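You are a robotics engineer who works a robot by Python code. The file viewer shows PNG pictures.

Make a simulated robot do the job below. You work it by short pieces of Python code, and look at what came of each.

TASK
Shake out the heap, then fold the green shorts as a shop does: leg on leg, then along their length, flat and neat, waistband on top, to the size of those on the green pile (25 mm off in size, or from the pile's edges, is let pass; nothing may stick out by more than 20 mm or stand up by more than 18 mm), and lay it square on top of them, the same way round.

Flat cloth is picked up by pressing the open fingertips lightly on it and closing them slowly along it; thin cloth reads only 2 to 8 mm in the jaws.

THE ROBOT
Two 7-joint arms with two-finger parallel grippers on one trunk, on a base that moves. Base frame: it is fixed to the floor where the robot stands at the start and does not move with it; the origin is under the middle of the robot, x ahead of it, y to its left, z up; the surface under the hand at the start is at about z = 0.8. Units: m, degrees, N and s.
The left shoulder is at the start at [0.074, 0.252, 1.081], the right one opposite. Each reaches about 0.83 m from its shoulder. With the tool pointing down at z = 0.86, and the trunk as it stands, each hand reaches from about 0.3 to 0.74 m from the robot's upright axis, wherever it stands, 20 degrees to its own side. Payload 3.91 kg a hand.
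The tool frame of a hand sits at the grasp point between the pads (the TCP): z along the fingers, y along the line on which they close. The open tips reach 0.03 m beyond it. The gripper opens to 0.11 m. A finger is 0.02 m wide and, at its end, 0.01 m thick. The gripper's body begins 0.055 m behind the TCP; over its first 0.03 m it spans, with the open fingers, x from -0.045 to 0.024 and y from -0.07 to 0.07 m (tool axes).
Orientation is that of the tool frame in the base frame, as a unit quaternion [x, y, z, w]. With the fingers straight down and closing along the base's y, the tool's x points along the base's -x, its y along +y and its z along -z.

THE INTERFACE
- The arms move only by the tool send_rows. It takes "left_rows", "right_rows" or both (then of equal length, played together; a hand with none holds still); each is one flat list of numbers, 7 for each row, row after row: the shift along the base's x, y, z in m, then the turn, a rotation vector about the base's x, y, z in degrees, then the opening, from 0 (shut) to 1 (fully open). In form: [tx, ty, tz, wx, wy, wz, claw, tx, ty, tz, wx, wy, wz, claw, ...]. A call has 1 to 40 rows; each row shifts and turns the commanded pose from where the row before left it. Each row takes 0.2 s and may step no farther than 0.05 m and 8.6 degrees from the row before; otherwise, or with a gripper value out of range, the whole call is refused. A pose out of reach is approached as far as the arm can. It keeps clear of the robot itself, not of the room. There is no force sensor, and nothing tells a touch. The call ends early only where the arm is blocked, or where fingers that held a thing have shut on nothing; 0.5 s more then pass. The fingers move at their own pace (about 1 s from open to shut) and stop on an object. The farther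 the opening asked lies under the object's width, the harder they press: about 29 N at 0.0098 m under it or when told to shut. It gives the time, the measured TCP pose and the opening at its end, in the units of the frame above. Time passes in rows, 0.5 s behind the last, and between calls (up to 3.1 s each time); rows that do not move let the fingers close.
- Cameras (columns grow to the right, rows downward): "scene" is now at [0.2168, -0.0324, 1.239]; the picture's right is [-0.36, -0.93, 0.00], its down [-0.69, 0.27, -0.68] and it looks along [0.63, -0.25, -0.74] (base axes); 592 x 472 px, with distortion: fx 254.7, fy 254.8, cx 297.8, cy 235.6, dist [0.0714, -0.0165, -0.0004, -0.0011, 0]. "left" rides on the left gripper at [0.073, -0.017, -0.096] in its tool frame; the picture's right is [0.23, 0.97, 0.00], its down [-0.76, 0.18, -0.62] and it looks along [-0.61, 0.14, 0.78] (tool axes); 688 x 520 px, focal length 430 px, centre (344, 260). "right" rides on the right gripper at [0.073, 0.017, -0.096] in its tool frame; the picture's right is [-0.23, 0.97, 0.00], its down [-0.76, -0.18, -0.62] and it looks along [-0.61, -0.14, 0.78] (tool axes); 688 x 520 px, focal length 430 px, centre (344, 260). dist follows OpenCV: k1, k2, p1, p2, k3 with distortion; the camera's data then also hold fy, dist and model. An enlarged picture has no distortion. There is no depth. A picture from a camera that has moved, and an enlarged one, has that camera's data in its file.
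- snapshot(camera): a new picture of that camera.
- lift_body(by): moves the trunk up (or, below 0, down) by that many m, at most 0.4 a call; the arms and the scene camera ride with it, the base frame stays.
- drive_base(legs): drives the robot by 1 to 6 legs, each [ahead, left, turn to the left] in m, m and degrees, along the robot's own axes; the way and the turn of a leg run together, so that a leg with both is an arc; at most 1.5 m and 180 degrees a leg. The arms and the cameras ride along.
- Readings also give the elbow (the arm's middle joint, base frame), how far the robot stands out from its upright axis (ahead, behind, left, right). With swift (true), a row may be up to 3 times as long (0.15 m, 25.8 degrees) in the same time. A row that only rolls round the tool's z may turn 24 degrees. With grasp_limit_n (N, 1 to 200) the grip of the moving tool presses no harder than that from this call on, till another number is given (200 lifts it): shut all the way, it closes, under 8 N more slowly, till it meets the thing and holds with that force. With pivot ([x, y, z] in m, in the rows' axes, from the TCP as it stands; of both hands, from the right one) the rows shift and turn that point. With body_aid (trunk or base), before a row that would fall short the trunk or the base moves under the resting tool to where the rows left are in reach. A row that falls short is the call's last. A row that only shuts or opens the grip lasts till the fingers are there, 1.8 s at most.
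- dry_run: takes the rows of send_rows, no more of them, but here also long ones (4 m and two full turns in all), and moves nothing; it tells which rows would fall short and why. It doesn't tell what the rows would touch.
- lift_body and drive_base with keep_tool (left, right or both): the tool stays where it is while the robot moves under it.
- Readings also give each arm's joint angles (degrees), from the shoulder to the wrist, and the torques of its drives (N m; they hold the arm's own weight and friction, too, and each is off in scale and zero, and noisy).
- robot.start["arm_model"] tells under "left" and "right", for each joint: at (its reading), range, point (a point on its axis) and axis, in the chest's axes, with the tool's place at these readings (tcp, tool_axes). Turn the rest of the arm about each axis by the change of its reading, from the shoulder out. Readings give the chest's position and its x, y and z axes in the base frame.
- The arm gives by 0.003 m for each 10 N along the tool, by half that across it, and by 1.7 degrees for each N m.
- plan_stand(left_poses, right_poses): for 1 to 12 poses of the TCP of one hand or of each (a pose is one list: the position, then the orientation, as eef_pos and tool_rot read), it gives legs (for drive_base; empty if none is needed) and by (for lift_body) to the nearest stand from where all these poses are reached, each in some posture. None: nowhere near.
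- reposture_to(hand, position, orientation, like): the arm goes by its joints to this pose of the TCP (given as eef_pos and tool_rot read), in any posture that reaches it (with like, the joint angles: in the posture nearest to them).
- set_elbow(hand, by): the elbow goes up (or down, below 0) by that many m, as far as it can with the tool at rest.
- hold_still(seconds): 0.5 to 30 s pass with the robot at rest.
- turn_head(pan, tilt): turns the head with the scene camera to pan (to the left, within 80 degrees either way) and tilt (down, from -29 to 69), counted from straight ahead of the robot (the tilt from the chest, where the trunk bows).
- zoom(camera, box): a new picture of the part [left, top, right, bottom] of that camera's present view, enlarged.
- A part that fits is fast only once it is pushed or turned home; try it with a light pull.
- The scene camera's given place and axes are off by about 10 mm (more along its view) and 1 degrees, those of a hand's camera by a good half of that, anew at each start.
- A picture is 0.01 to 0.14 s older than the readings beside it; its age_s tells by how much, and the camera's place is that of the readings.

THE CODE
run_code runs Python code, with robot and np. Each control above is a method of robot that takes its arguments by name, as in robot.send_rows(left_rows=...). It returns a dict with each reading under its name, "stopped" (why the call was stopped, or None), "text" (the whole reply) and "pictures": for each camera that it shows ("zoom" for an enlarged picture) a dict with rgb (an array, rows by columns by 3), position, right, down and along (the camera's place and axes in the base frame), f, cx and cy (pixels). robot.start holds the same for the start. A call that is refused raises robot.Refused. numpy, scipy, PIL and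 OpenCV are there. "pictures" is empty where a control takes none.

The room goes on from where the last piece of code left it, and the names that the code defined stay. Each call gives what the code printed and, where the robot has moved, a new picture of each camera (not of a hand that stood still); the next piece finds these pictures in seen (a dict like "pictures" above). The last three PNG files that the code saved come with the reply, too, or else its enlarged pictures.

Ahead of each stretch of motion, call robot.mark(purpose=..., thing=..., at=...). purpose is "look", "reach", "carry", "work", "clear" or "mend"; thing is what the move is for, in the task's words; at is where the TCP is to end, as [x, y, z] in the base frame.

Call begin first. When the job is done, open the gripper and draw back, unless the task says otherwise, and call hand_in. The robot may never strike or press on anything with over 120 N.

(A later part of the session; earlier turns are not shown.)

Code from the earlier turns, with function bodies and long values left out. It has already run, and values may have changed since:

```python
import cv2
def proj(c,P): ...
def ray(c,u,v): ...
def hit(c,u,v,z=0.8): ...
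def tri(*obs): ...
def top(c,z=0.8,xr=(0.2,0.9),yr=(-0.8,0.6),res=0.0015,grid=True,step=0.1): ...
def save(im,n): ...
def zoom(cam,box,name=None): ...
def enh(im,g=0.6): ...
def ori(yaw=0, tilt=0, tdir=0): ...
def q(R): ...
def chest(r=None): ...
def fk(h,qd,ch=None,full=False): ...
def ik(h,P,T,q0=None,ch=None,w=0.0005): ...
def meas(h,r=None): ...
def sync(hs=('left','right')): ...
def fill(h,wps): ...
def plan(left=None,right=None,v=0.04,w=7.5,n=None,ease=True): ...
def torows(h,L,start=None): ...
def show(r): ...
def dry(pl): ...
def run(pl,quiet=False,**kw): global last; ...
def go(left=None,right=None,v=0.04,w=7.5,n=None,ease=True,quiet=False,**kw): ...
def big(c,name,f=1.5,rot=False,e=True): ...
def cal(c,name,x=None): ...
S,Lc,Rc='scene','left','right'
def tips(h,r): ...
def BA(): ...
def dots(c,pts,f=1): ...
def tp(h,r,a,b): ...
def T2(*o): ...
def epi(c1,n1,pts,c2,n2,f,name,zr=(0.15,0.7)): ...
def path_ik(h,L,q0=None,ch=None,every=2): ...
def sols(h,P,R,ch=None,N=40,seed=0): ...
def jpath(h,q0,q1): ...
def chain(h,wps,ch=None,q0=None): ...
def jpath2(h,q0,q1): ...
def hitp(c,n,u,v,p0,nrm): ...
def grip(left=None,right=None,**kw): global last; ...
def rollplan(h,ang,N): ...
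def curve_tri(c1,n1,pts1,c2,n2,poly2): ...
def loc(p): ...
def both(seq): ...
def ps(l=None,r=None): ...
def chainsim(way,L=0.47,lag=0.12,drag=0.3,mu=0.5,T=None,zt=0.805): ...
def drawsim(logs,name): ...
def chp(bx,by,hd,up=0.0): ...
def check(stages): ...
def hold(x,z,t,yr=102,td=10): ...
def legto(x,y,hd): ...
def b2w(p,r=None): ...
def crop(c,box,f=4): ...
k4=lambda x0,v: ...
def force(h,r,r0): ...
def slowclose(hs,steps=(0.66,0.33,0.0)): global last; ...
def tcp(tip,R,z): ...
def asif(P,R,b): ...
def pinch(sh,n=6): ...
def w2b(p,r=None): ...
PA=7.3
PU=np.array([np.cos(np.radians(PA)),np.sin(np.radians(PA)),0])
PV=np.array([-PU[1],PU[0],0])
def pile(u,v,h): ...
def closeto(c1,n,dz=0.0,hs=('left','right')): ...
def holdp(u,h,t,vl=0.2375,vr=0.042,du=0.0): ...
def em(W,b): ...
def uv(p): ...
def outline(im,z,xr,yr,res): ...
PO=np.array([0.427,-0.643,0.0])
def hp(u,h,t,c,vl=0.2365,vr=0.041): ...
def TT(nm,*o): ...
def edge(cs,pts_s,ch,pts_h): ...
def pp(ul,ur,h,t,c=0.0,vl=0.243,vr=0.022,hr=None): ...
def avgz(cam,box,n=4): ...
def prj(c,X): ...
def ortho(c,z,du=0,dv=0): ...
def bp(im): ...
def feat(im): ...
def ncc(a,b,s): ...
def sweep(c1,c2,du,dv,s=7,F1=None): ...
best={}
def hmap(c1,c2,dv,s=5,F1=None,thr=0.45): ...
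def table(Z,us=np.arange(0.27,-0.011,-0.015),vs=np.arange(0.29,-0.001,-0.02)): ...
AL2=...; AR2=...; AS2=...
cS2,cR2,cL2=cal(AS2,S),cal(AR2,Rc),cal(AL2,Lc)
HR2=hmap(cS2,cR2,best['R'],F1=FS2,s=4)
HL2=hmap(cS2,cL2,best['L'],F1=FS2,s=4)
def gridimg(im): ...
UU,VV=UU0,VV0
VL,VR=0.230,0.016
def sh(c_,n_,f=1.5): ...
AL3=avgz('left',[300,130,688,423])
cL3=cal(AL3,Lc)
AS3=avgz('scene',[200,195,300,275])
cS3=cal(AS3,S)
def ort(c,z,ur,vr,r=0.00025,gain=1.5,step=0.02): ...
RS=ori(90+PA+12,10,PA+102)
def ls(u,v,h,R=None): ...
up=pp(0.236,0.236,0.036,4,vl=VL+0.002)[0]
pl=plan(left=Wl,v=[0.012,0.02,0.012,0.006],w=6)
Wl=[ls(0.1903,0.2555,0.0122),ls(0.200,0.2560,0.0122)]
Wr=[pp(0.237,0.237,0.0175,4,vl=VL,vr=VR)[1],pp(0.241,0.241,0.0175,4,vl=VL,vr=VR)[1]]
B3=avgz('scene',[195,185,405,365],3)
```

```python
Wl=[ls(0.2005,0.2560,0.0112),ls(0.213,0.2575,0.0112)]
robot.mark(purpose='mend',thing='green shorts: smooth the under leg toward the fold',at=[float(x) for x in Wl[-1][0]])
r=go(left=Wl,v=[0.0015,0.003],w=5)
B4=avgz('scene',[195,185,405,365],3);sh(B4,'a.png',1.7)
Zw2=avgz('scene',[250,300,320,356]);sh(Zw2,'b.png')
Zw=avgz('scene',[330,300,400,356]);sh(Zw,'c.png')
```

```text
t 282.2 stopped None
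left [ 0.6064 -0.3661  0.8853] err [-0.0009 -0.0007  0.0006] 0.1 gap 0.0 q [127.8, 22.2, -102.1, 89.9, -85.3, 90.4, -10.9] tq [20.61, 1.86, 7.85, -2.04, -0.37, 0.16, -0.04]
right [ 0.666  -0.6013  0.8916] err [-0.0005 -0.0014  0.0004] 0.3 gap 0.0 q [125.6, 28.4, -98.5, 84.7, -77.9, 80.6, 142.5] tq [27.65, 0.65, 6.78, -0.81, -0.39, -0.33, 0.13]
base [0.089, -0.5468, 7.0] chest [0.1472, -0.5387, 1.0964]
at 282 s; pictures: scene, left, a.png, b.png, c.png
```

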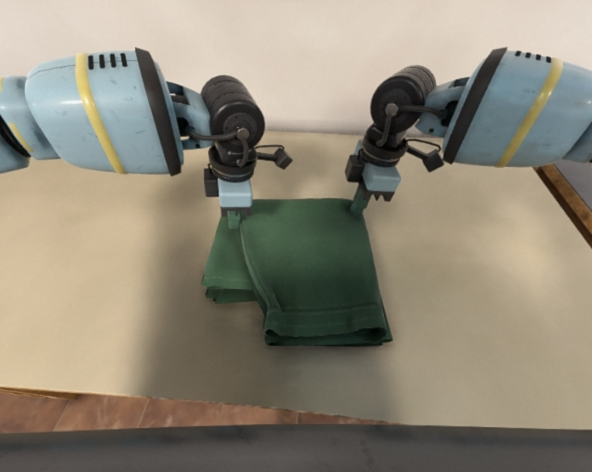

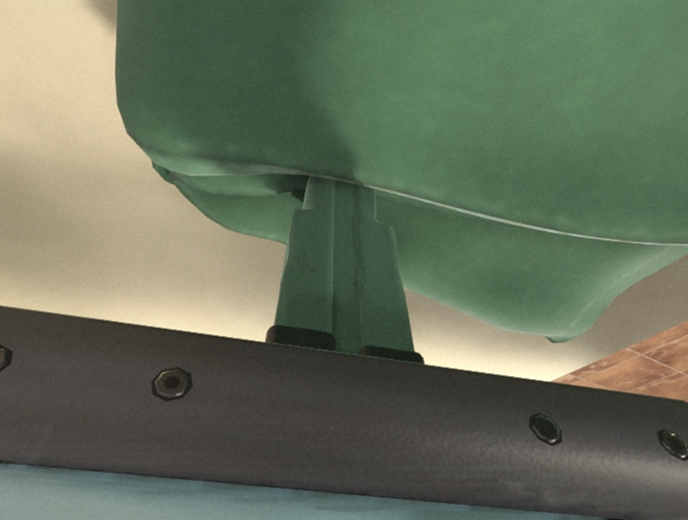

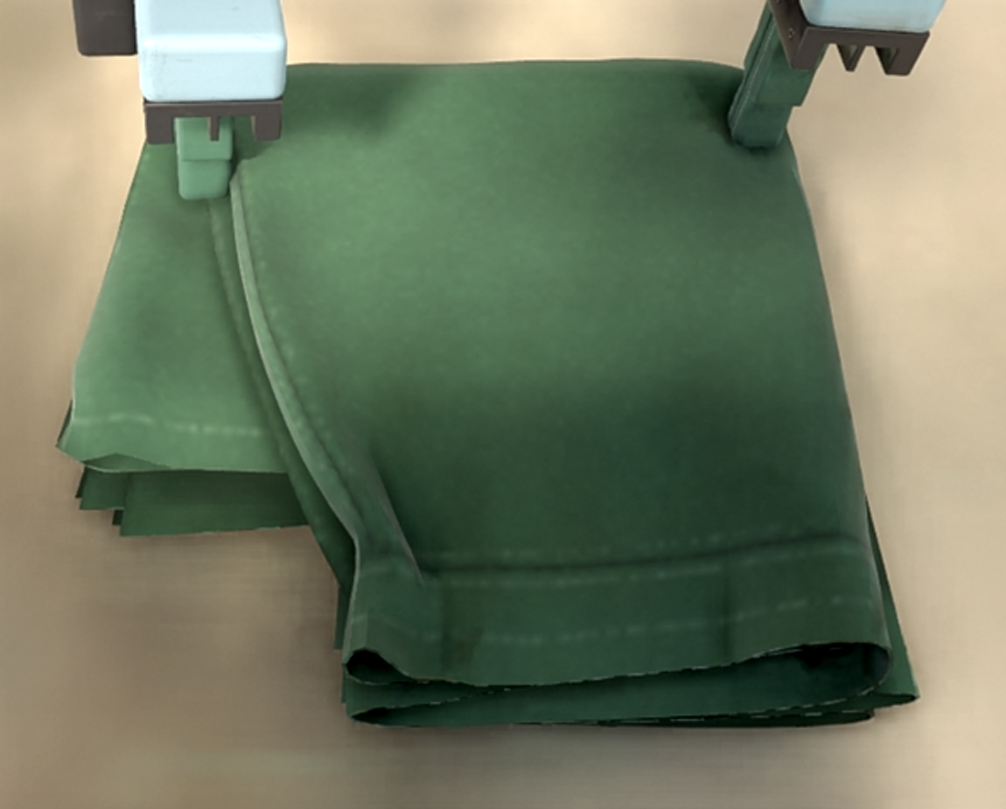

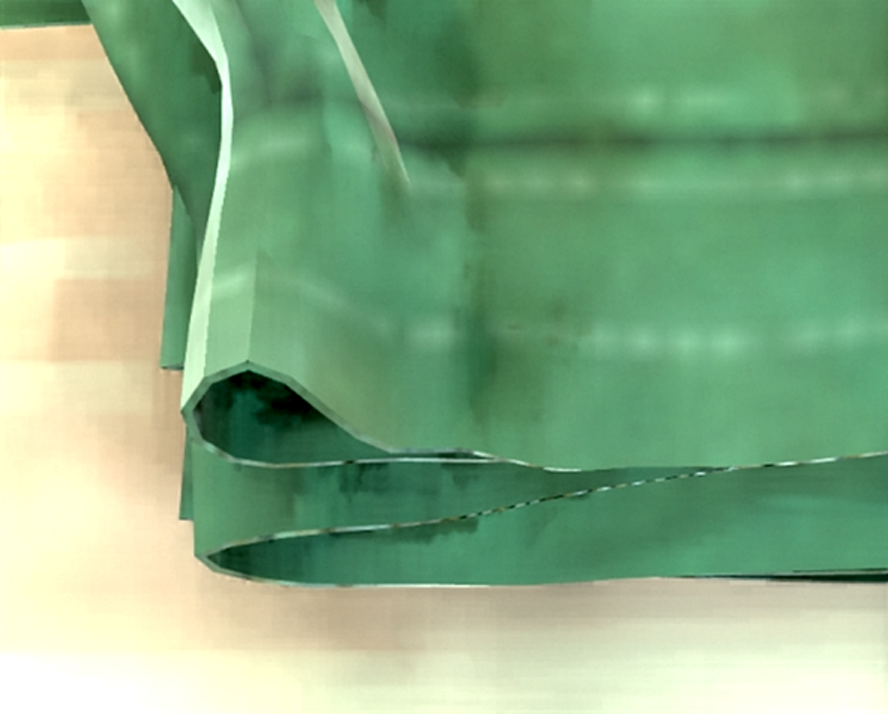

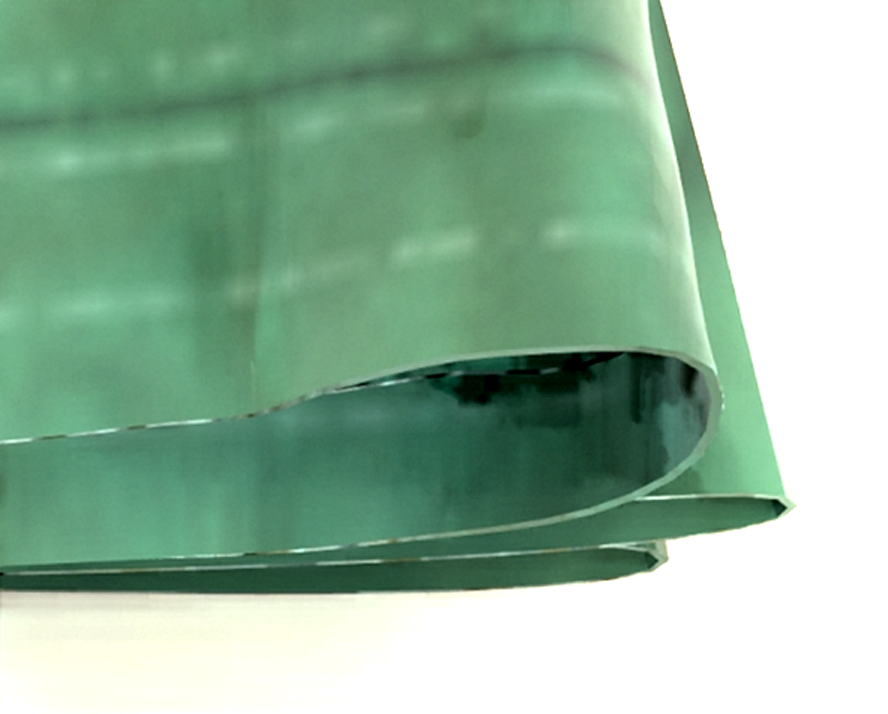

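```python
k=1/1.5
a,b=cal(Zw2,S),cal(Zw,S)
for nm,c_,px,z in [('mine low L',a,(197,556),0.851),('mine low',a,(300,586),0.849),('mine low',a,(500,585),0.849),('mine low',a,(680,576),0.849),('mine low',b,(20,571),0.849),('mine low',b,(350,545),0.850),('mine low R',b,(620,503),0.852),
 ('mine up L',a,(182,410),0.866),('mine up',a,(560,470),0.861),('mine up',b,(20,440),0.86),('mine up R',b,(600,348),0.878),
 ('pile top L',a,(162,368),0.843),('pile 2/3 L',a,(179,518),0.826),('pile 2/3 L',a,(179,518),0.808),('pile 2 R',b,(793,506),0.829),('pile 3 R',b,(666,555),0.811),('pile3 low',b,(300,592),0.803),('pile3 low',a,(880,581),0.803),('pile top R',b,(724,408),0.845)]:
    print(nm,uv(hit(c_,px[0]*k,px[1]*k,z)))
Zl_=avgz('left',[100,110,400,337],2);sh(Zl_,'a.png',1.5)
Zr_=avgz('right',[190,80,450,276],2);sh(Zr_,'b.png',1.5)
```

```text
mine low L [-0.0061  0.1823  0.851 ]
mine low [-0.009   0.1704  0.849 ]
mine low [-0.0091  0.1472  0.849 ]
mine low [-0.0083  0.1262  0.849 ]
mine low [-0.0075  0.0853  0.849 ]
mine low [-0.0052  0.0469  0.85  ]
mine low R [-0.0013  0.0152  0.852 ]
mine up L [0.006  0.1834 0.866 ]
mine up [4.000e-04 1.401e-01 8.610e-01]
mine up [0.004  0.0855 0.86  ]
mine up R [0.0083 0.0222 0.878 ]
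pile top L [0.0179 0.189  0.843 ]
pile 2/3 L [0.0049 0.1877 0.826 ]
pile 2/3 L [0.0097 0.1899 0.808 ]
pile 2 R [ 0.0044 -0.0131  0.829 ]
pile 3 R [ 0.0034 -0.002   0.811 ]
pile3 low [0.0012 0.0435 0.803 ]
pile3 low [0.0025 0.099  0.803 ]
pile top R [ 0.0114 -0.0017  0.845 ]
at 282 s; pictures: a.png, b.png
```

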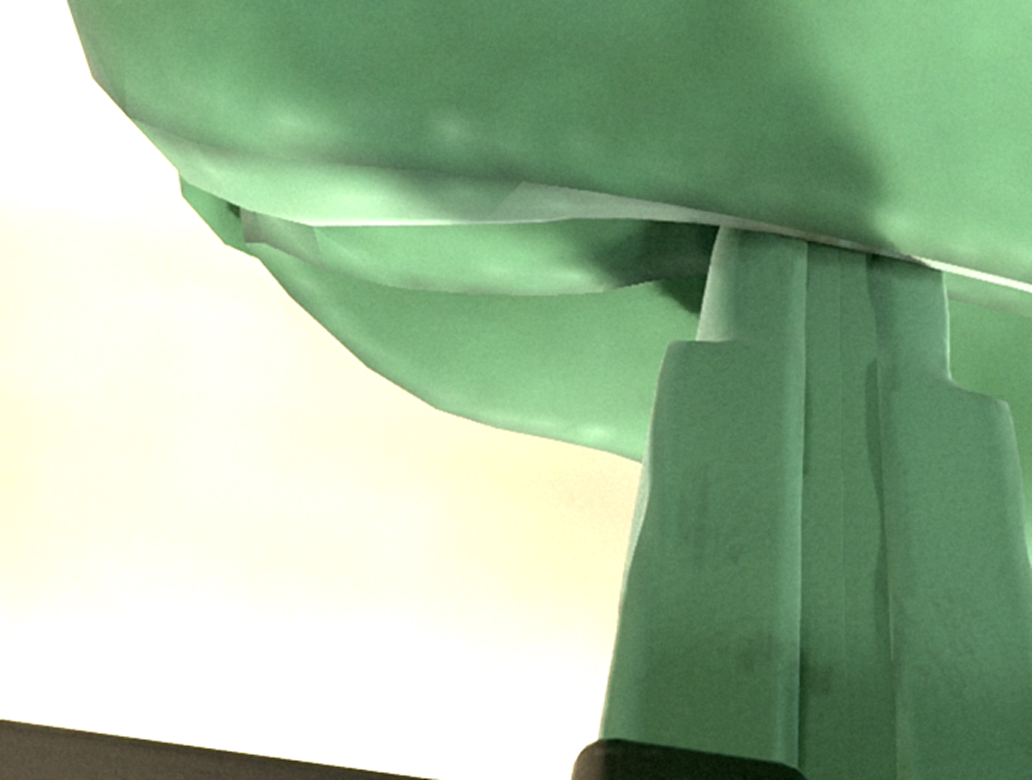

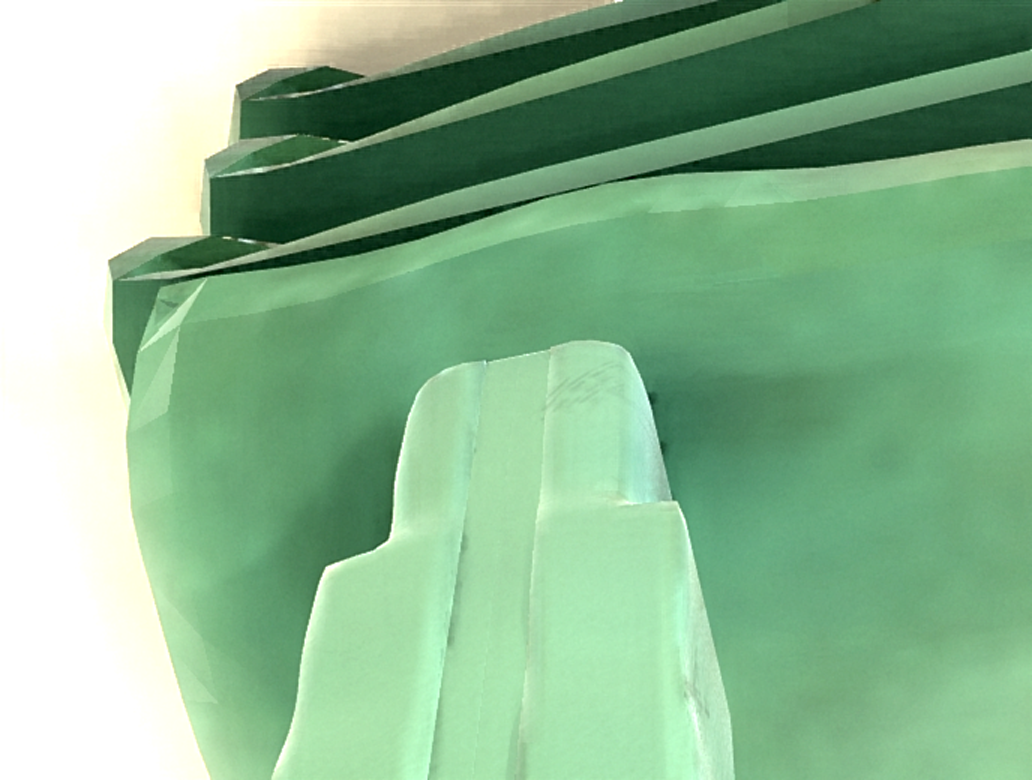

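```python
Wl=[ls(0.227,0.2580,0.0110)]
Wr=[pp(0.252,0.252,0.0175,4,vl=VL,vr=VR)[1]]
robot.mark(purpose='mend',thing='green shorts: smooth the top half toward the fold',at=[float(x) for x in Wr[-1][0]])
r=go(left=Wl,right=Wr,v=0.003,w=5)
B5=avgz('scene',[195,185,405,365],3);sh(B5,'a.png',1.7)
Zw2=avgz('scene',[250,300,320,356]);sh(Zw2,'b.png')
Zw=avgz('scene',[330,300,400,356]);sh(Zw,'c.png')
```

```text
t 283.6 stopped None
left [ 0.6202 -0.3639  0.8854] err [-0.0009 -0.0007  0.0009] 0.1 gap 0.0 q [127.4, 21.0, -102.0, 86.1, -85.5, 90.6, -13.5] tq [21.38, 1.05, 8.17, -1.62, -0.39, 0.28, 0.11]
right [ 0.6774 -0.5999  0.8919] err [-0.     -0.0014  0.0007] 0.3 gap 0.0 q [125.3, 27.1, -98.2, 81.2, -77.6, 81.1, 140.4] tq [27.64, -0.03, 6.62, -0.93, -0.47, -0.37, 0.15]
base [0.089, -0.5468, 7.0] chest [0.1471, -0.5387, 1.0964]
at 284 s; pictures: scene, right, left, a.png, b.png, c.png
```

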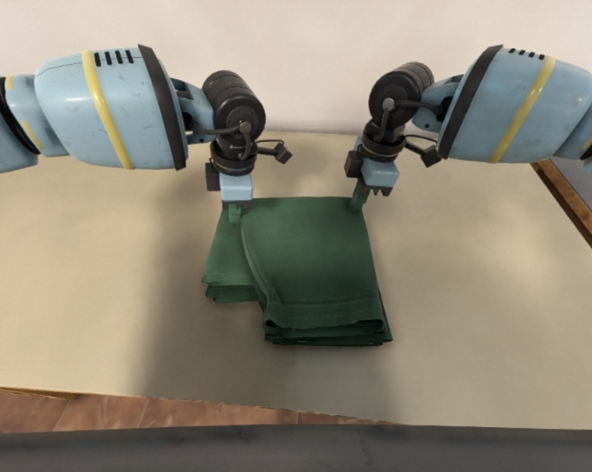

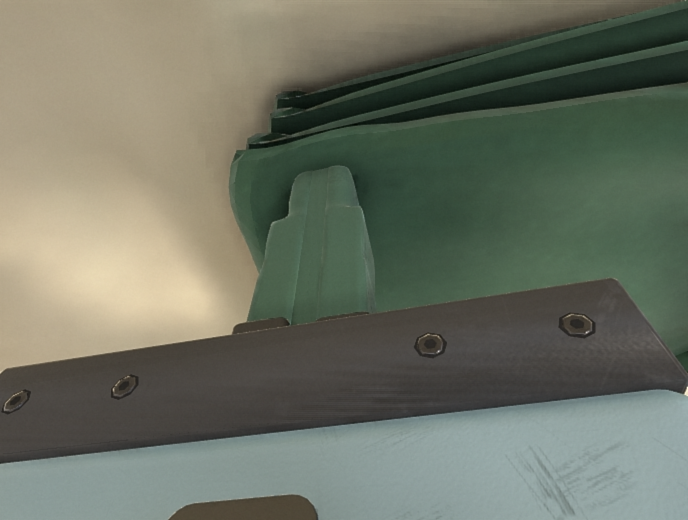

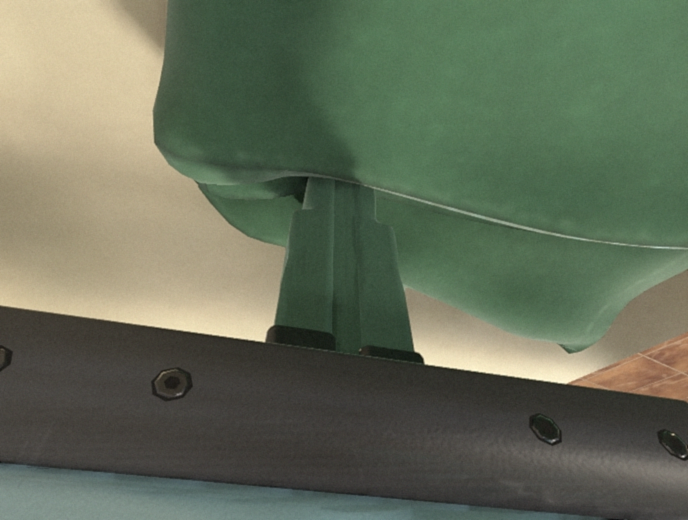

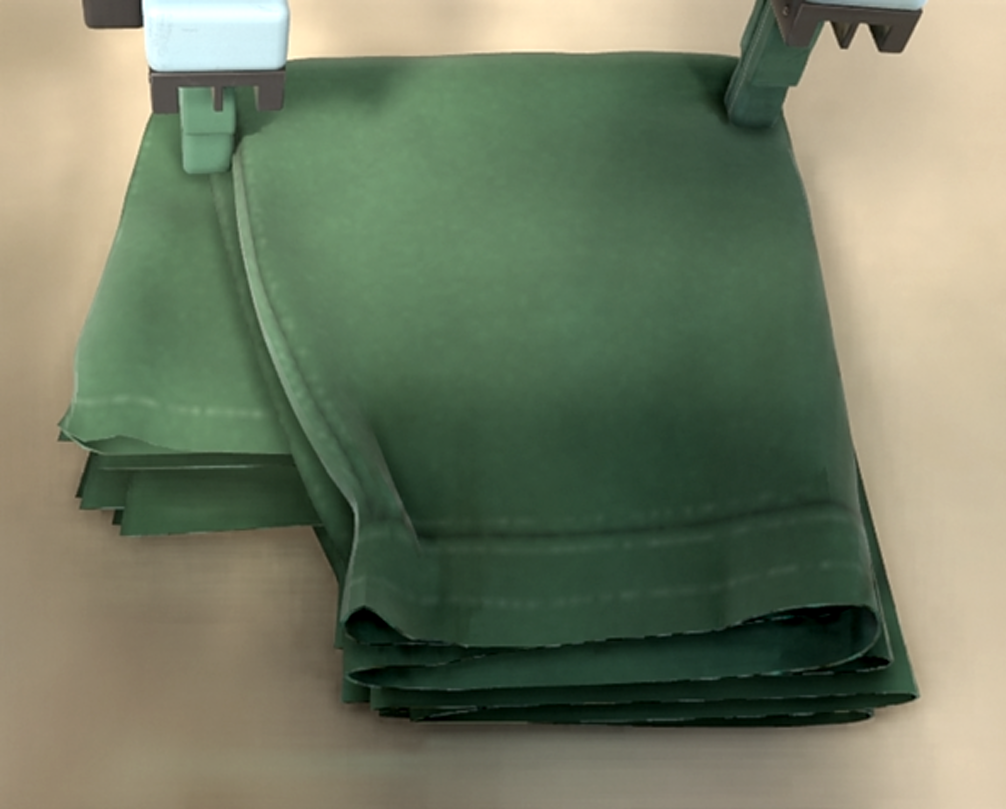

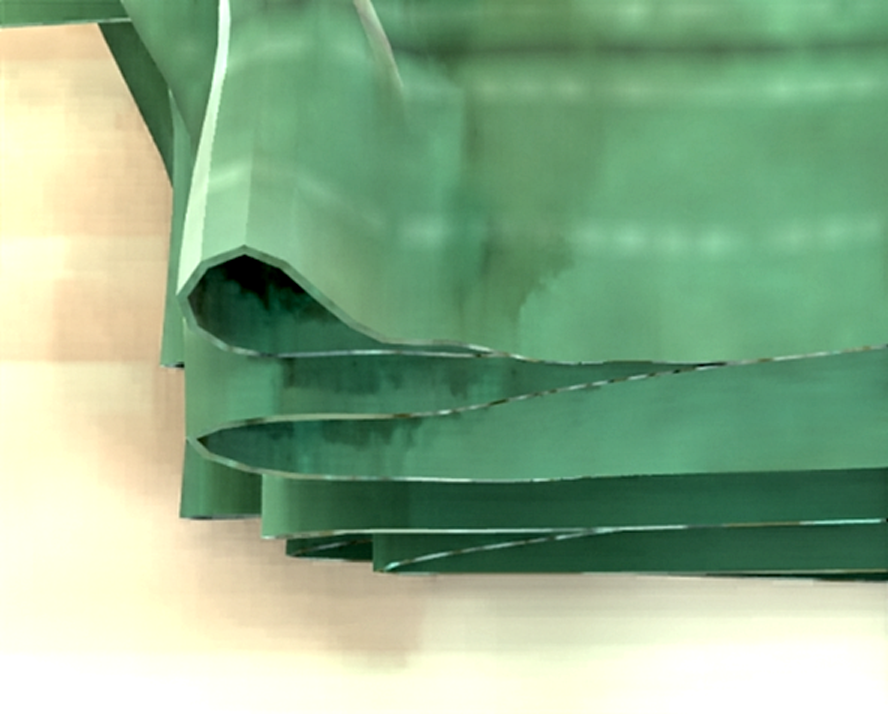

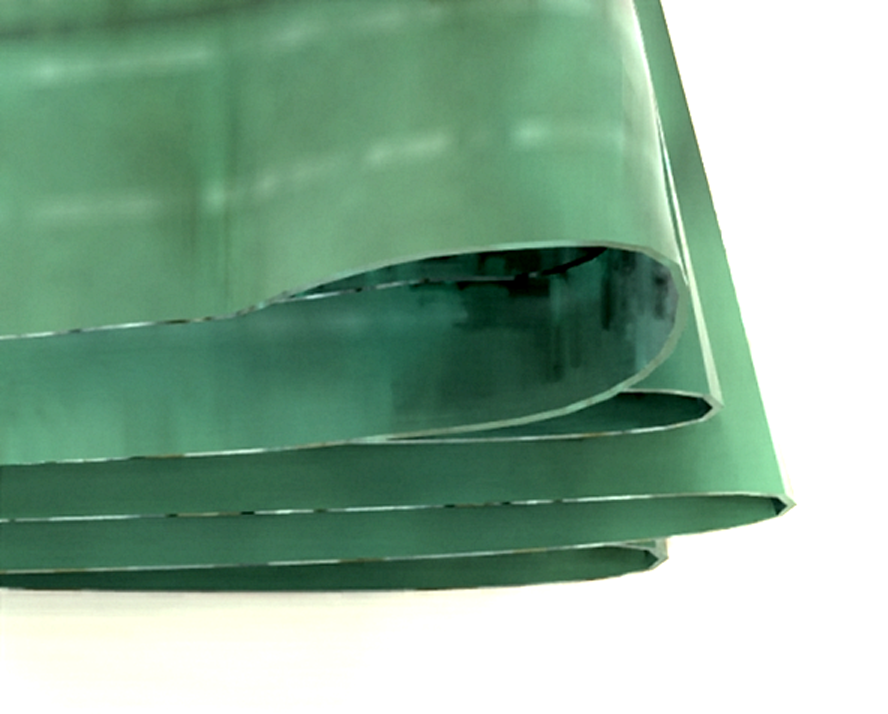

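```python
Wl=[ls(0.227,0.2595,0.036),pp(0.258,0.258,0.072,4,vl=0.245,vr=0.024)[0]]
Wr=[pp(0.252,0.252,0.04,4,vl=VL,vr=VR)[1],pp(0.258,0.258,0.072,4,vl=0.245,vr=0.024)[1]]
robot.mark(purpose='clear',thing='green shorts',at=[float(x) for x in Wr[-1][0]])
r=go(left=Wl,right=Wr,v=[0.01,0.02],w=6);r_free=r
AS=avgz('scene',[195,185,405,365]);AR=avgz('right',[220,0,688,354]);AL=avgz('left',[220,0,688,354])
cS,cR,cL=cal(AS,S),cal(AR,Rc),cal(AL,Lc)
sh(AS,'a.png',1.7);sh(AR,'b.png');sh(AL,'c.png')
```

```text
t 285.6 stopped None
left [ 0.6539 -0.3636  0.9455] err [ 0.0005 -0.0003 -0.0002] 0.4 gap 0.0 q [128.1, 25.1, -93.2, 78.7, -76.3, 87.6, -36.1] tq [22.42, 0.53, 7.96, -1.08, -0.02, 0.26, 0.05]
right [ 0.6825 -0.5908  0.9458] err [ 0.0001 -0.001   0.0001] 0.4 gap 0.0 q [130.5, 25.1, -97.2, 78.4, -73.4, 85.5, 140.0] tq [29.39, 0.66, 7.1, -0.6, -0.1, -0.14, 0.14]
base [0.089, -0.5468, 7.0] chest [0.1478, -0.5387, 1.096]
at 286 s; pictures: scene, right, left, a.png, b.png, c.png
```

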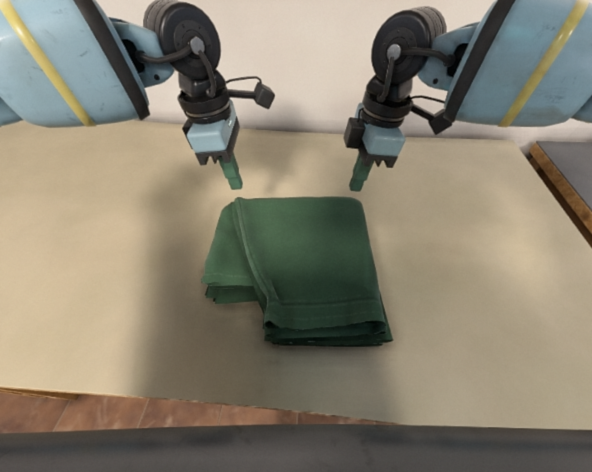

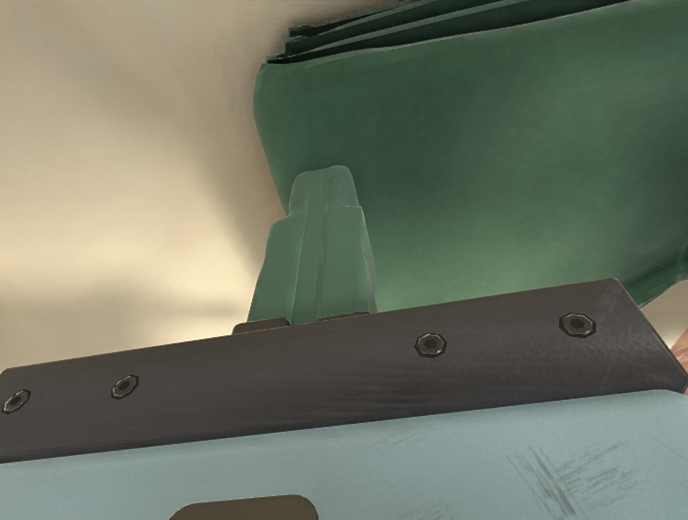

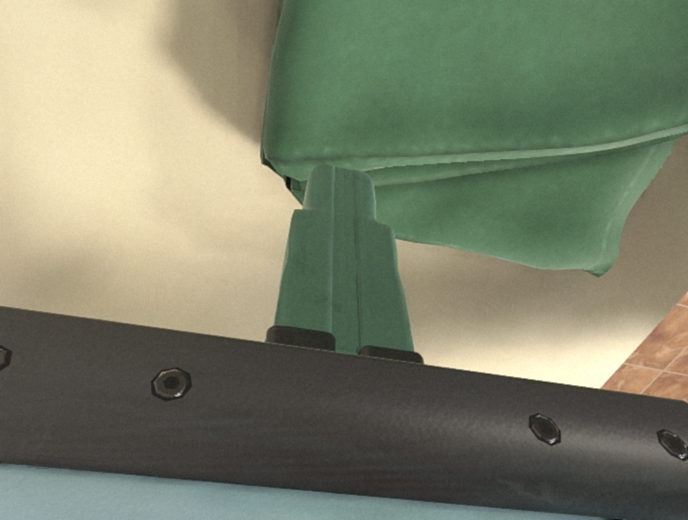

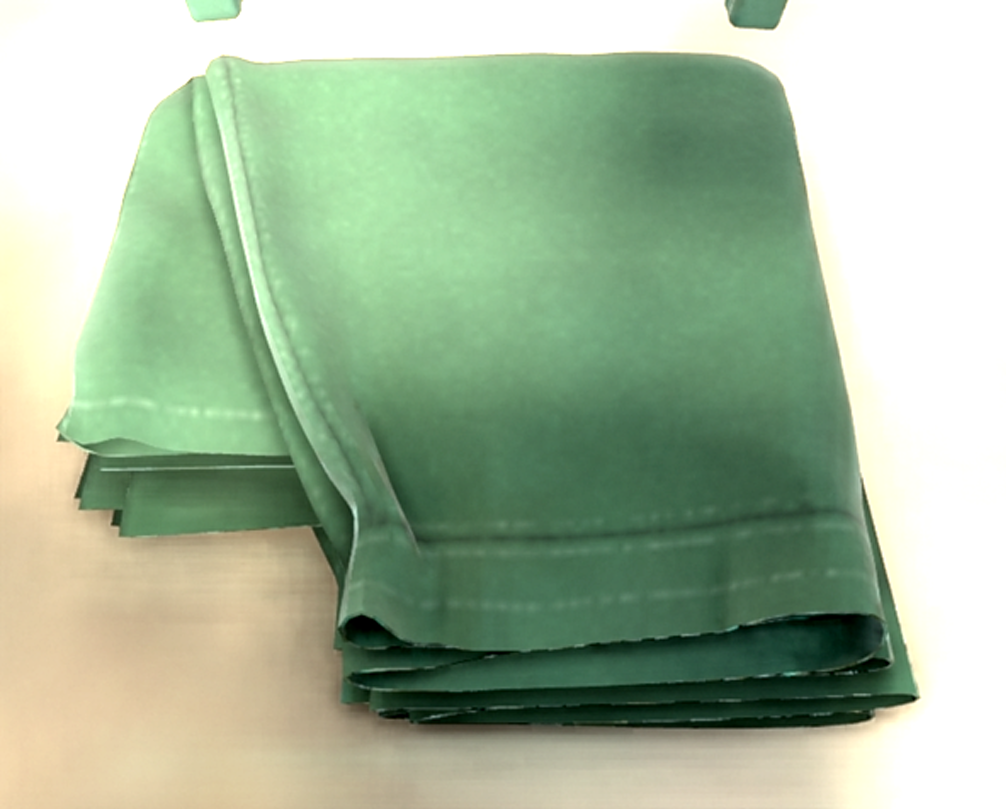

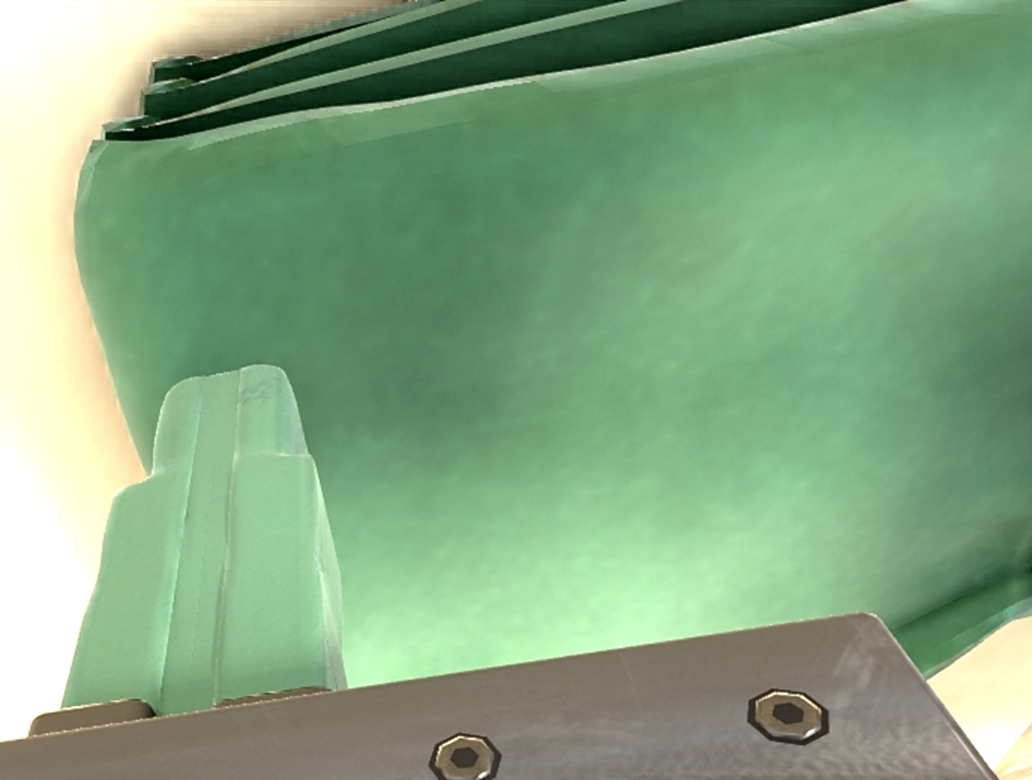

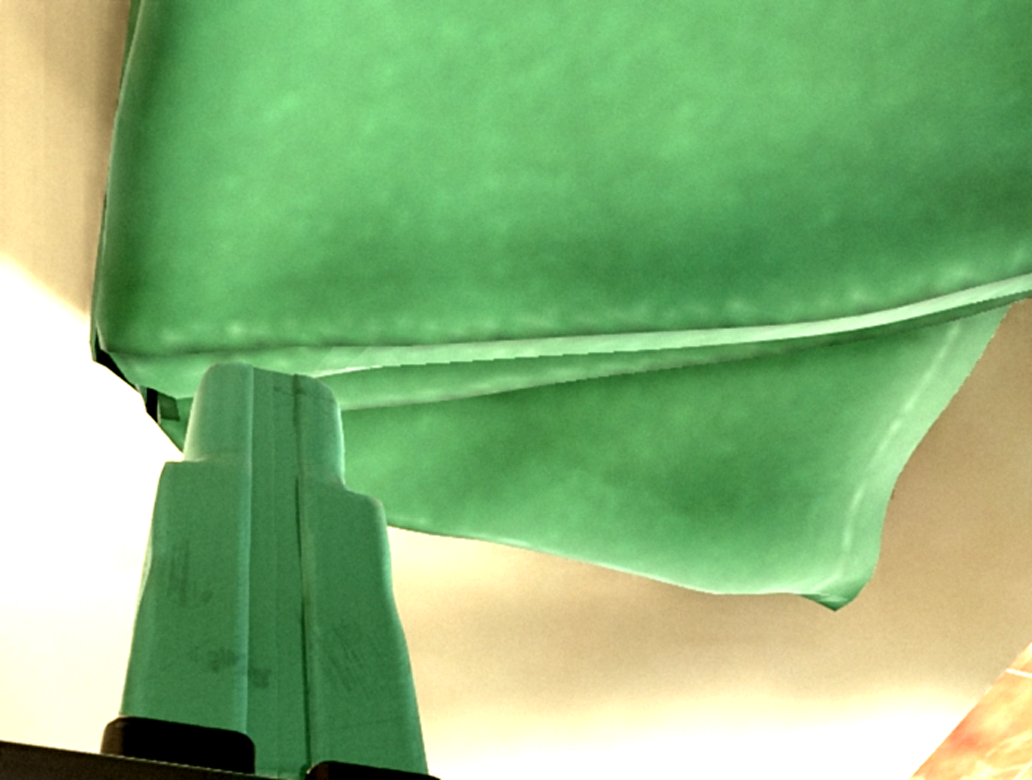

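```python
zs=np.arange(0.850,0.896,0.001)
FS=[feat(ortho(cS,z)) for z in zs]
for nm,c2,reg in (('R',cR,(UU>0.12)&(UU<0.24)&(VV>0.02)&(VV<0.13)),('L',cL,(UU>0.15)&(UU<0.26)&(VV>0.185)&(VV<0.215))):
    sc=[]
    for dv in np.arange(-0.006,0.0031,0.001):
        V=sweep(cS,c2,0,dv,F1=FS);sc.append((V.max(0)[reg].mean(),dv))
    print(nm,np.round(max(sc),4));best[nm]=max(sc)[1]
HR=hmap(cS,cR,best['R'],F1=FS,s=4.5);HL=hmap(cS,cL,best['L'],F1=FS,s=4)
table(HR,us=np.arange(0.28,0.04,-0.01),vs=np.arange(0.16,-0.001,-0.01));table(HL,us=np.arange(0.28,0.08,-0.01),vs=np.arange(0.29,0.17,-0.01))
for px in [(93,143),(75,215),(85,290),(115,390),(148,470)]: print('fold R',uv(hit(cR,px[0]*k,px[1]*k,0.862)))
print('pile R',uv(hit(cR,103*k,126*k,0.8444)))
for px in [(98,320),(105,230),(120,100),(142,0)]: print('fold L',uv(hit(cL,px[0]*k,px[1]*k,0.862)))
print('pile L',uv(hit(cL,93*k,357*k,0.842)))
print('hem corner',uv(hit(cL,835*k,610*k,0.85)),uv(hit(cL,700*k,592*k,0.856)),uv(hit(cS,58/1.7,427/1.7,0.85)),'pile hem',uv(hit(cS,57/1.7,440/1.7,0.838)))
```

```text
R [0.6761 0.    ]
L [ 0.6682 -0.004 ]
u\v   160  150  140  130  120  110  100   90   80   70   60   50   40   30   20   10    0
 280    .    .    .   18    .    .    .    .    .    .    .    .   13    .   10   11    .
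 270    .    .    .    .    .   25   27    .    .    .    .    .    6    6    .   19    7
 260    .    .    .   28    .    .    .   33    .   35    .    .    .   22    .    .    8
 250    .    .    .    6    .    .    .   45   47   48   47   46   45   22   22   23    8
 240    .   19   19   20   19    .    .   45    .   20   21   22   22   23   23    .    9
 230    .   18   18   18   18   18   18   18   18   19   20   21   22   23   24   24    9
 220    .   17   17   17   17   17   17   17   17   18   19   20   22   23   24   24    .
 210    .   17   17   17   17   17   17   17   17   17   18    .   22   23   25   25    .
 200    .   17   17   17   17   17   17   17   17   17   18    .   22   23   25   25    .
 190   17   17   17   17   17   17   17   17   17   17   18   19   22    .   26   26    .
 180   17   18   17   17   17   17   17   17   17   17   18   19   21    .   27    .    .
 170   17   17   17   17   17   17   17   17   17   17   18   19   20    .   26   26    4
 160   17   17   18   18   18   18   18   18   17   17   18   19   21   22   26   26    .
 150   17   17   18   18   19   19   18   18   18   18   18   19   21   23   26   26    .
 140   17   17   17   18   19   19   19   18   18   18   18   19   22    .   26   26    .
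 130   17   17   17   18   19   19   18   18   18   18   18   19   22    .   26   26    .
 120   18   18   18   19   19   19   18   18   18   17   18   19   21   25   26    .    .
 110   18   18   18   19   19   18   18   18   17   17   17   19    .   25    .   14    .
 100    .   17   17   18   18   17   17   17   17   17   17   19    .    9    .    .    .
  90    .    .    .    .   16    .   15   24   15   16    .    4    .    .    .    .    .
  80   14    .   14   15   13   21   14    .    .    .    .    .    .    .    .    .    .
  70   28    .    .   13    .    .    .    .    .    .    .    .    .    .    .    .    .
  60   22   12    .    .    .    .    .    .    .    .    .    .    .    .    .    .    .
  50    5    .    .    .    .    .    .    .    .    .    .    .    .    .    .    .    .
u\v   290  280  270  260  250  240  230  220  210  200  190  180
 270    .    .    .    .   26    .   22   22   23    .    .    .
 260    .    .    .    .   26   25   22   22   23   23    .    .
 250    .    .    .    .   25   26   21   20   18   20    .    .
 240    .    .    .    .   25   27   22   19   18   18    .    .
 230    .    .    .   16   21   27   26   20   18   17   17    .
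 220    .    .   12   13   40   27   26   19   17   17   17    .
 210    7   12   11   13   39   27   26   21   17   16   16    .
 200    5   14   12   13   37    2   28   22   17   16   16    .
 190    7   15   14   12   14    2   29   28   17   16   16   16
 180    7   24   15   13   14    2   29   29   18   16   16   16
 170    2   27   15   12   15    2   29   30   23   17   16   16
 160    7   17   16   12   11    5    3   30   23   17   16   15
 150   11   25   18   12   11   13    6   29   29   22   16   15
 140   13   27   17   12   11   12    9   28   29   27   16   15
 130    .   10   16   35   11   11   11    9   40   27   26   11
 120   10    4   29    .   12   11   13    9   10   27   18    .
 110    .    .   29    .   17    9    9    9    9    .   10    .
 100    .    .   15    .    .    .    8    8    8    .    .    .
  90    .    .    .    2    .    .    3    .    .    .    .    .
fold R [ 0.2762 -0.0067  0.862 ]
fold R [0.2837 0.0053 0.862 ]
fold R [0.2868 0.0205 0.862 ]
fold R [0.2881 0.0447 0.862 ]
fold R [0.2872 0.068  0.862 ]
pile R [ 0.2764 -0.0034  0.8444]
fold L [0.2849 0.2504 0.862 ]
fold L [0.2858 0.2333 0.862 ]
fold L [0.2861 0.2112 0.862 ]
fold L [0.2847 0.1956 0.862 ]
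pile L [0.2854 0.2654 0.842 ]
hem corner [0.0815 0.2948 0.85  ] [0.1273 0.2925 0.856 ] [0.1001 0.2991 0.85  ] pile hem [0.1007 0.3032 0.838 ]
at 286 s; pictures: none, as the robot has not moved
```

```python
print([ (j_['range']) for j_ in robot.start['arm_model']['right']['joints']] if 'joints' in robot.start['arm_model']['right'] else robot.start['arm_model']['right'].keys())
RR=ori(90+PA-15,4,PA+90)
RL=ori(90+PA+12,4,PA-90)
def at(u,v,h,R): return (pile(u,v,h)-0.03*R[:,2],R,0.0)
Wr=[at(0.045,0.017,0.062,RR),at(0.038,0.017,0.04,RR),at(0.038,0.016,0.0090,RR)]
Wl=[at(0.145,0.216,0.062,RL),at(0.14,0.215,0.04,RL),at(0.14,0.216,0.0135,RL)]
pl=plan(left=Wl,right=Wr,v=[0.035,0.014,0.007],w=6)
if dry(pl):
    robot.mark(purpose='work',thing='green shorts: pat the waistband and side seam flat',at=[float(x) for x in Wr[-1][0]])
    r=run(pl)
    B6=avgz('scene',[195,185,405,365],2);sh(B6,'a.png',1.7)
```

```text
dict_keys(['at', 'range', 'point', 'axis', 'slides', 'tcp', 'tool_axes'])
dry 14 right hand would fall short: row 7 (row 7: joint 1, 7 at its end (1 is at the shoulder); short by 0.028 m and 2.0 degrees; another posture of the arm reaches the last pose; with body_aid the robot looks for a place from which the rows are in reach)
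at 286 s; pictures: scene
```

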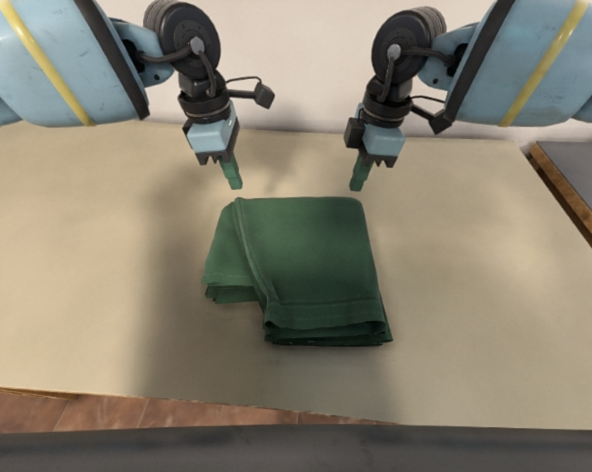

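```python
print(robot.start['arm_model']['right']['range'])
for dy in (20,35,-35):
    RR=ori(90+PA+dy,4,PA+90)
    Wr=[at(0.045,0.017,0.062,RR),at(0.038,0.017,0.04,RR),at(0.038,0.016,0.0090,RR)]
    pl=plan(left=Wl,right=Wr,v=[0.035,0.014,0.007],w=6);print(dy,dry(pl))
```

```text
[[-66.0, 170.0], [-23.0, 147.0], [-147.0, 147.0], [2.0, 144.0], [-164.0, 164.0], [-115.0, 115.0], [-172.0, 172.0]]
dry 14 every row is in reach
20 True
dry 14 every row is in reach
35 True
dry 14 right hand would fall short: row 6, 7, 13 (row 6: joint 1, 7 at its end (1 is at the shoulder); short by 0.033 m and 6.0 degrees; another posture of the arm reaches the last pose; with body_aid the robot looks for a place from which the rows are in reach)
-35 False
at 286 s; pictures: scene
```

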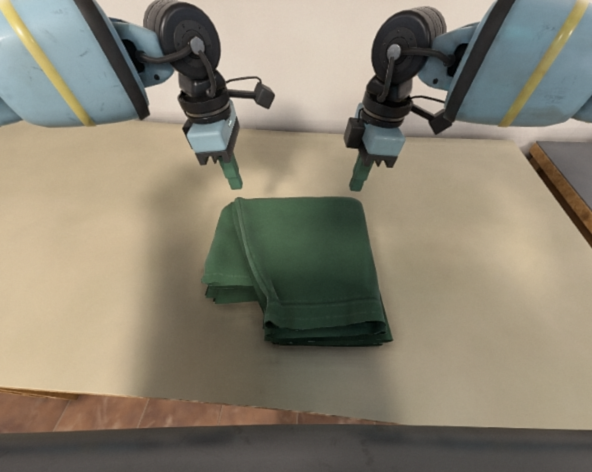

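```python
RR=ori(90+PA+22,4,PA+90)
Wr=[at(0.045,0.018,0.062,RR),at(0.038,0.018,0.04,RR),at(0.038,0.017,0.0090,RR)]
pl=plan(left=Wl,right=Wr,v=[0.035,0.014,0.007],w=6)
robot.mark(purpose='work',thing='green shorts: pat the waistband and side seam flat',at=[float(x) for x in Wr[-1][0]])
r=run(pl)
B6=avgz('scene',[195,185,405,365],2);sh(B6,'a.png',1.7)
```

```text
t 288.8 stopped None
left [ 0.5376 -0.4094  0.8879] err [-0.0006 -0.0005  0.0005] 0.2 gap 0.0 q [127.1, 29.4, -98.9, 110.1, -86.3, 78.8, 2.4] tq [18.54, 1.48, 8.02, -1.24, -0.05, 0.2, 0.07]
right [ 0.4637 -0.6242  0.8863] err [ 0.0009 -0.0008  0.0034] 0.7 gap 0.0 q [130.0, 39.6, -101.7, 133.8, -89.7, 76.8, 161.3] tq [16.09, -1.13, 3.65, 1.33, 0.04, 0.01, 0.21]
base [0.089, -0.5468, 7.0] chest [0.1473, -0.5385, 1.096]
at 289 s; pictures: scene, right, left, a.png
```

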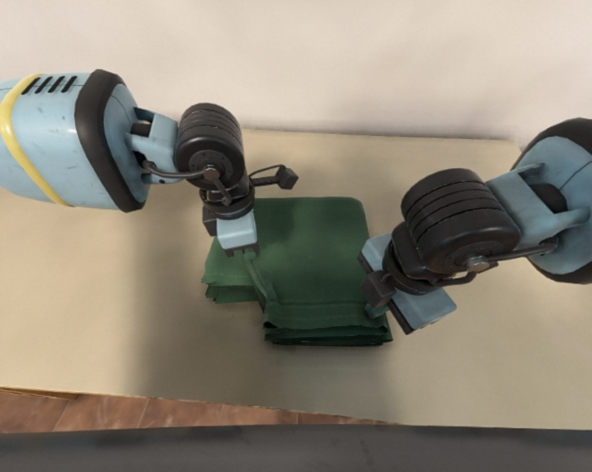

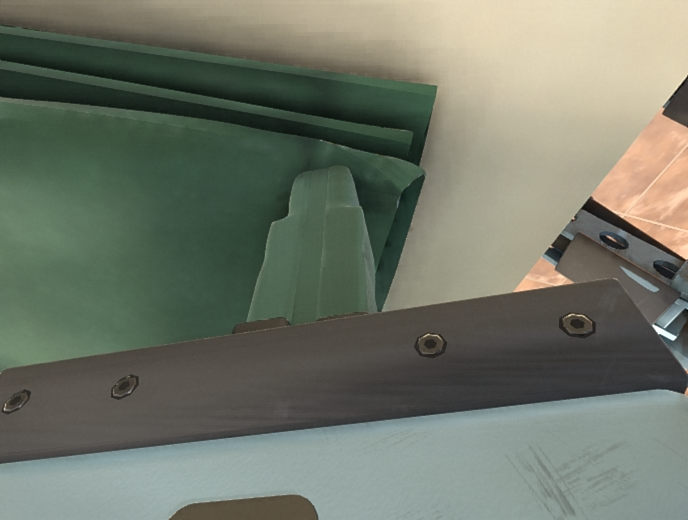

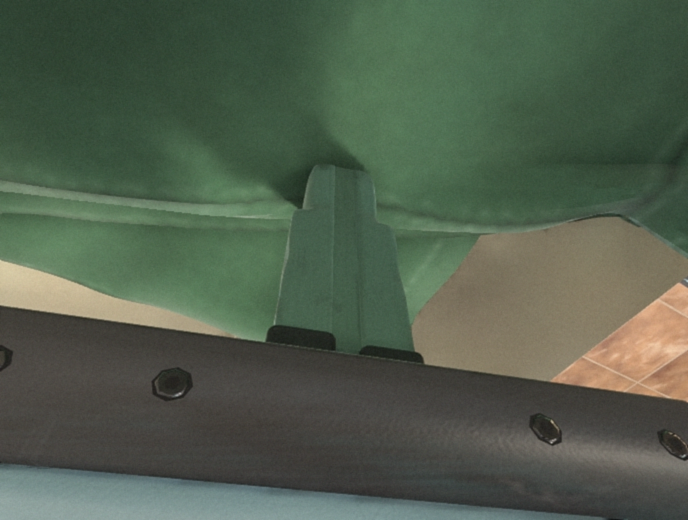

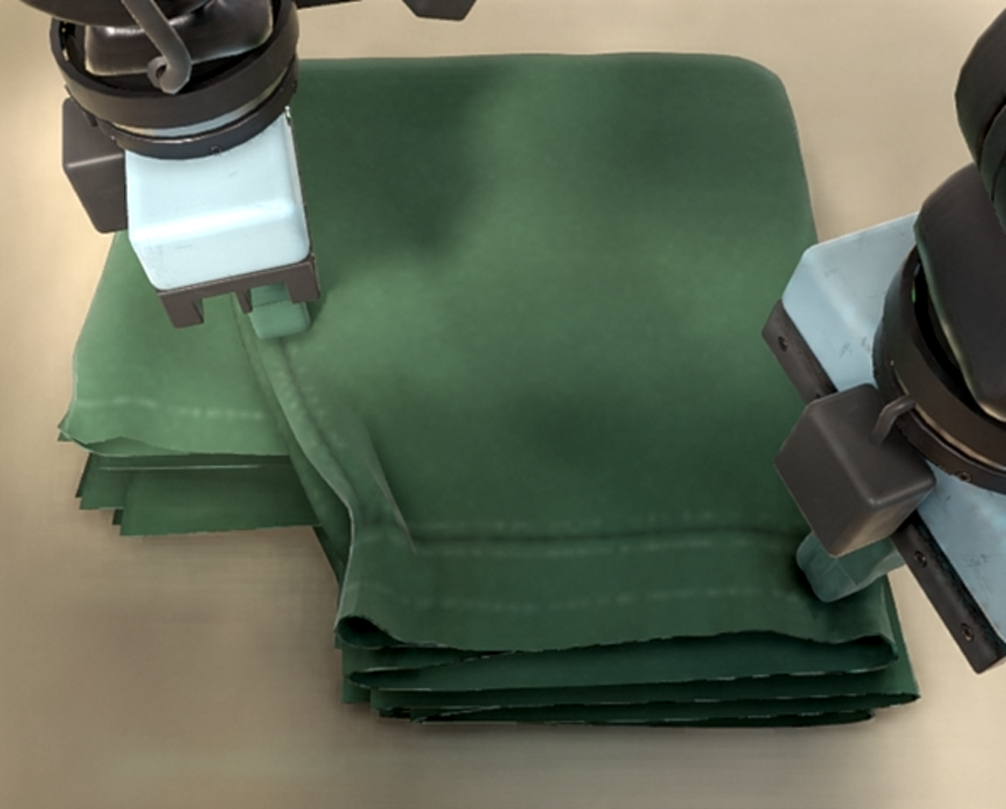

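```python
hv=pp(0.105,0.105,0.068,4,vl=0.213,vr=0.014)
Wr=[at(0.039,0.017,0.04,RR),hv[1]];Wl=[at(0.14,0.216,0.04,RL),hv[0]]
robot.mark(purpose='clear',thing='green shorts',at=[float(x) for x in Wr[-1][0]])
r=go(left=Wl,right=Wr,v=[0.012,0.025],w=7)
def survey(us=np.arange(0.19,-0.001,-0.01)):
    global AS2,AR2,AL2,cS2,cR2,cL2,HR2,HL2
    AS2=avgz('scene',[195,215,405,375]);AR2=avgz('right',[250,0,688,331]);AL2=avgz('left',[250,0,688,331])
    cS2,cR2,cL2=cal(AS2,S),cal(AR2,Rc),cal(AL2,Lc)
    F=[feat(ortho(cS2,z)) for z in zs]
    for nm,c2,reg in (('R',cR2,(UU>0.03)&(UU<0.08)&(VV>0.02)&(VV<0.13)),('L',cL2,(UU>0.05)&(UU<0.11)&(VV>0.15)&(VV<0.19))):
        sc=[(sweep(cS2,c2,0,dv,F1=F).max(0)[reg].mean(),dv) for dv in np.arange(-0.005,0.0021,0.001)]
        print(nm,np.round(max(sc),4));best[nm]=max(sc)[1]
    HR2=hmap(cS2,cR2,best['R'],F1=F,s=4);HL2=hmap(cS2,cL2,best['L'],F1=F,s=4)
    table(HR2,us=us,vs=np.arange(0.12,-0.001,-0.01));table(HL2,us=us,vs=np.arange(0.24,0.13,-0.01))
    sh(AS2,'a.png');sh(AR2,'b.png');sh(AL2,'c.png')
survey(np.arange(0.14,-0.001,-0.01))
```

```text
t 290.7 stopped None
left [ 0.5054 -0.4152  0.942 ] err [-0.0003 -0.0007  0.0003] 0.3 gap 0.0 q [130.1, 32.0, -92.7, 114.7, -77.3, 82.3, -7.3] tq [17.45, 1.11, 8.3, -1.65, 0.04, 0.18, 0.05]
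right [ 0.5328 -0.6206  0.9412] err [ 0.0009 -0.0015 -0.0005] 0.4 gap 0.0 q [134.0, 39.8, -97.6, 117.5, -75.3, 80.4, 164.2] tq [23.22, -0.36, 6.76, -0.47, -0.2, -0.17, 0.16]
base [0.089, -0.5468, 7.0] chest [0.1478, -0.5385, 1.0961]
R [ 0.7733 -0.002 ]
L [ 0.3631 -0.002 ]
u\v   120  110  100   90   80   70   60   50   40   30   20   10    0
 140    .    .    .    .    .    .    .   19   21   23    .    .    .
 130   30    .    .    .    .    4    .    .   19    .   27    .    .
 120    .    .    .   20   29   16   35    .   27    .    .   19    .
 110    .    .    .    .    .    .    .    .    .    .   26   25    .
 100    .    .    .    .    .    .   17    .   28    .   24   24    .
  90    .    .   15   15    .    .   17   18   21    .   24   24    .
  80   14   14   13   14   15   16   16   18   21   23   24   23    3
  70   13   13   13   14   14   15   15   18    6   22   23   21    .
  60   13   13   13   13   14   14   15   17   19   21   22   20    .
  50   13   13   13   13   14   14   15   17   19   21   22   20    .
  40   13   14   14   14   14   14   14   39   19   21   22   20    .
  30   13   13   14   14   14   13   29    .   20   21   23   22    .
  20   13   13   27    .   13   13   13   18   20    8    9   22    .
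u\v   240  230  220  210  200  190  180  170  160  150  140
 140    .    .    .    .    .    .    6    .    .    .    .
 130   13    .    2   34   30   28   23   23    .    .    .
 120   15   17    4   30   31   25   23   23    .    .    .
 110    .    .    .   30   31   25   23   23    .    .    .
 100    .    .   11    5   31   28    .   22    .    .    .
  90    .    .   11    .   29   31   20    .   19    .    .
  80    2    .   11    8    7   30    .   18   18    .    .
  70    .    .    .    .    3    6   40   18   18    .    .
  60    .    .    .    .    .   17    .   18   15    .    .
  50    .    .    .    .    .    .   21   23   15   15    .
  40    .    .    .    .    .    .   21   22    .   15    .
  30    .    .    .    .    .    .   24   22   18   17    .
  20    .    .    .    .    .    .    .    .   18   17    .
  10    .    .    .    .    .    .   10    .    .    2    .
at 291 s; pictures: scene, right, left, a.png, b.png, c.png
```

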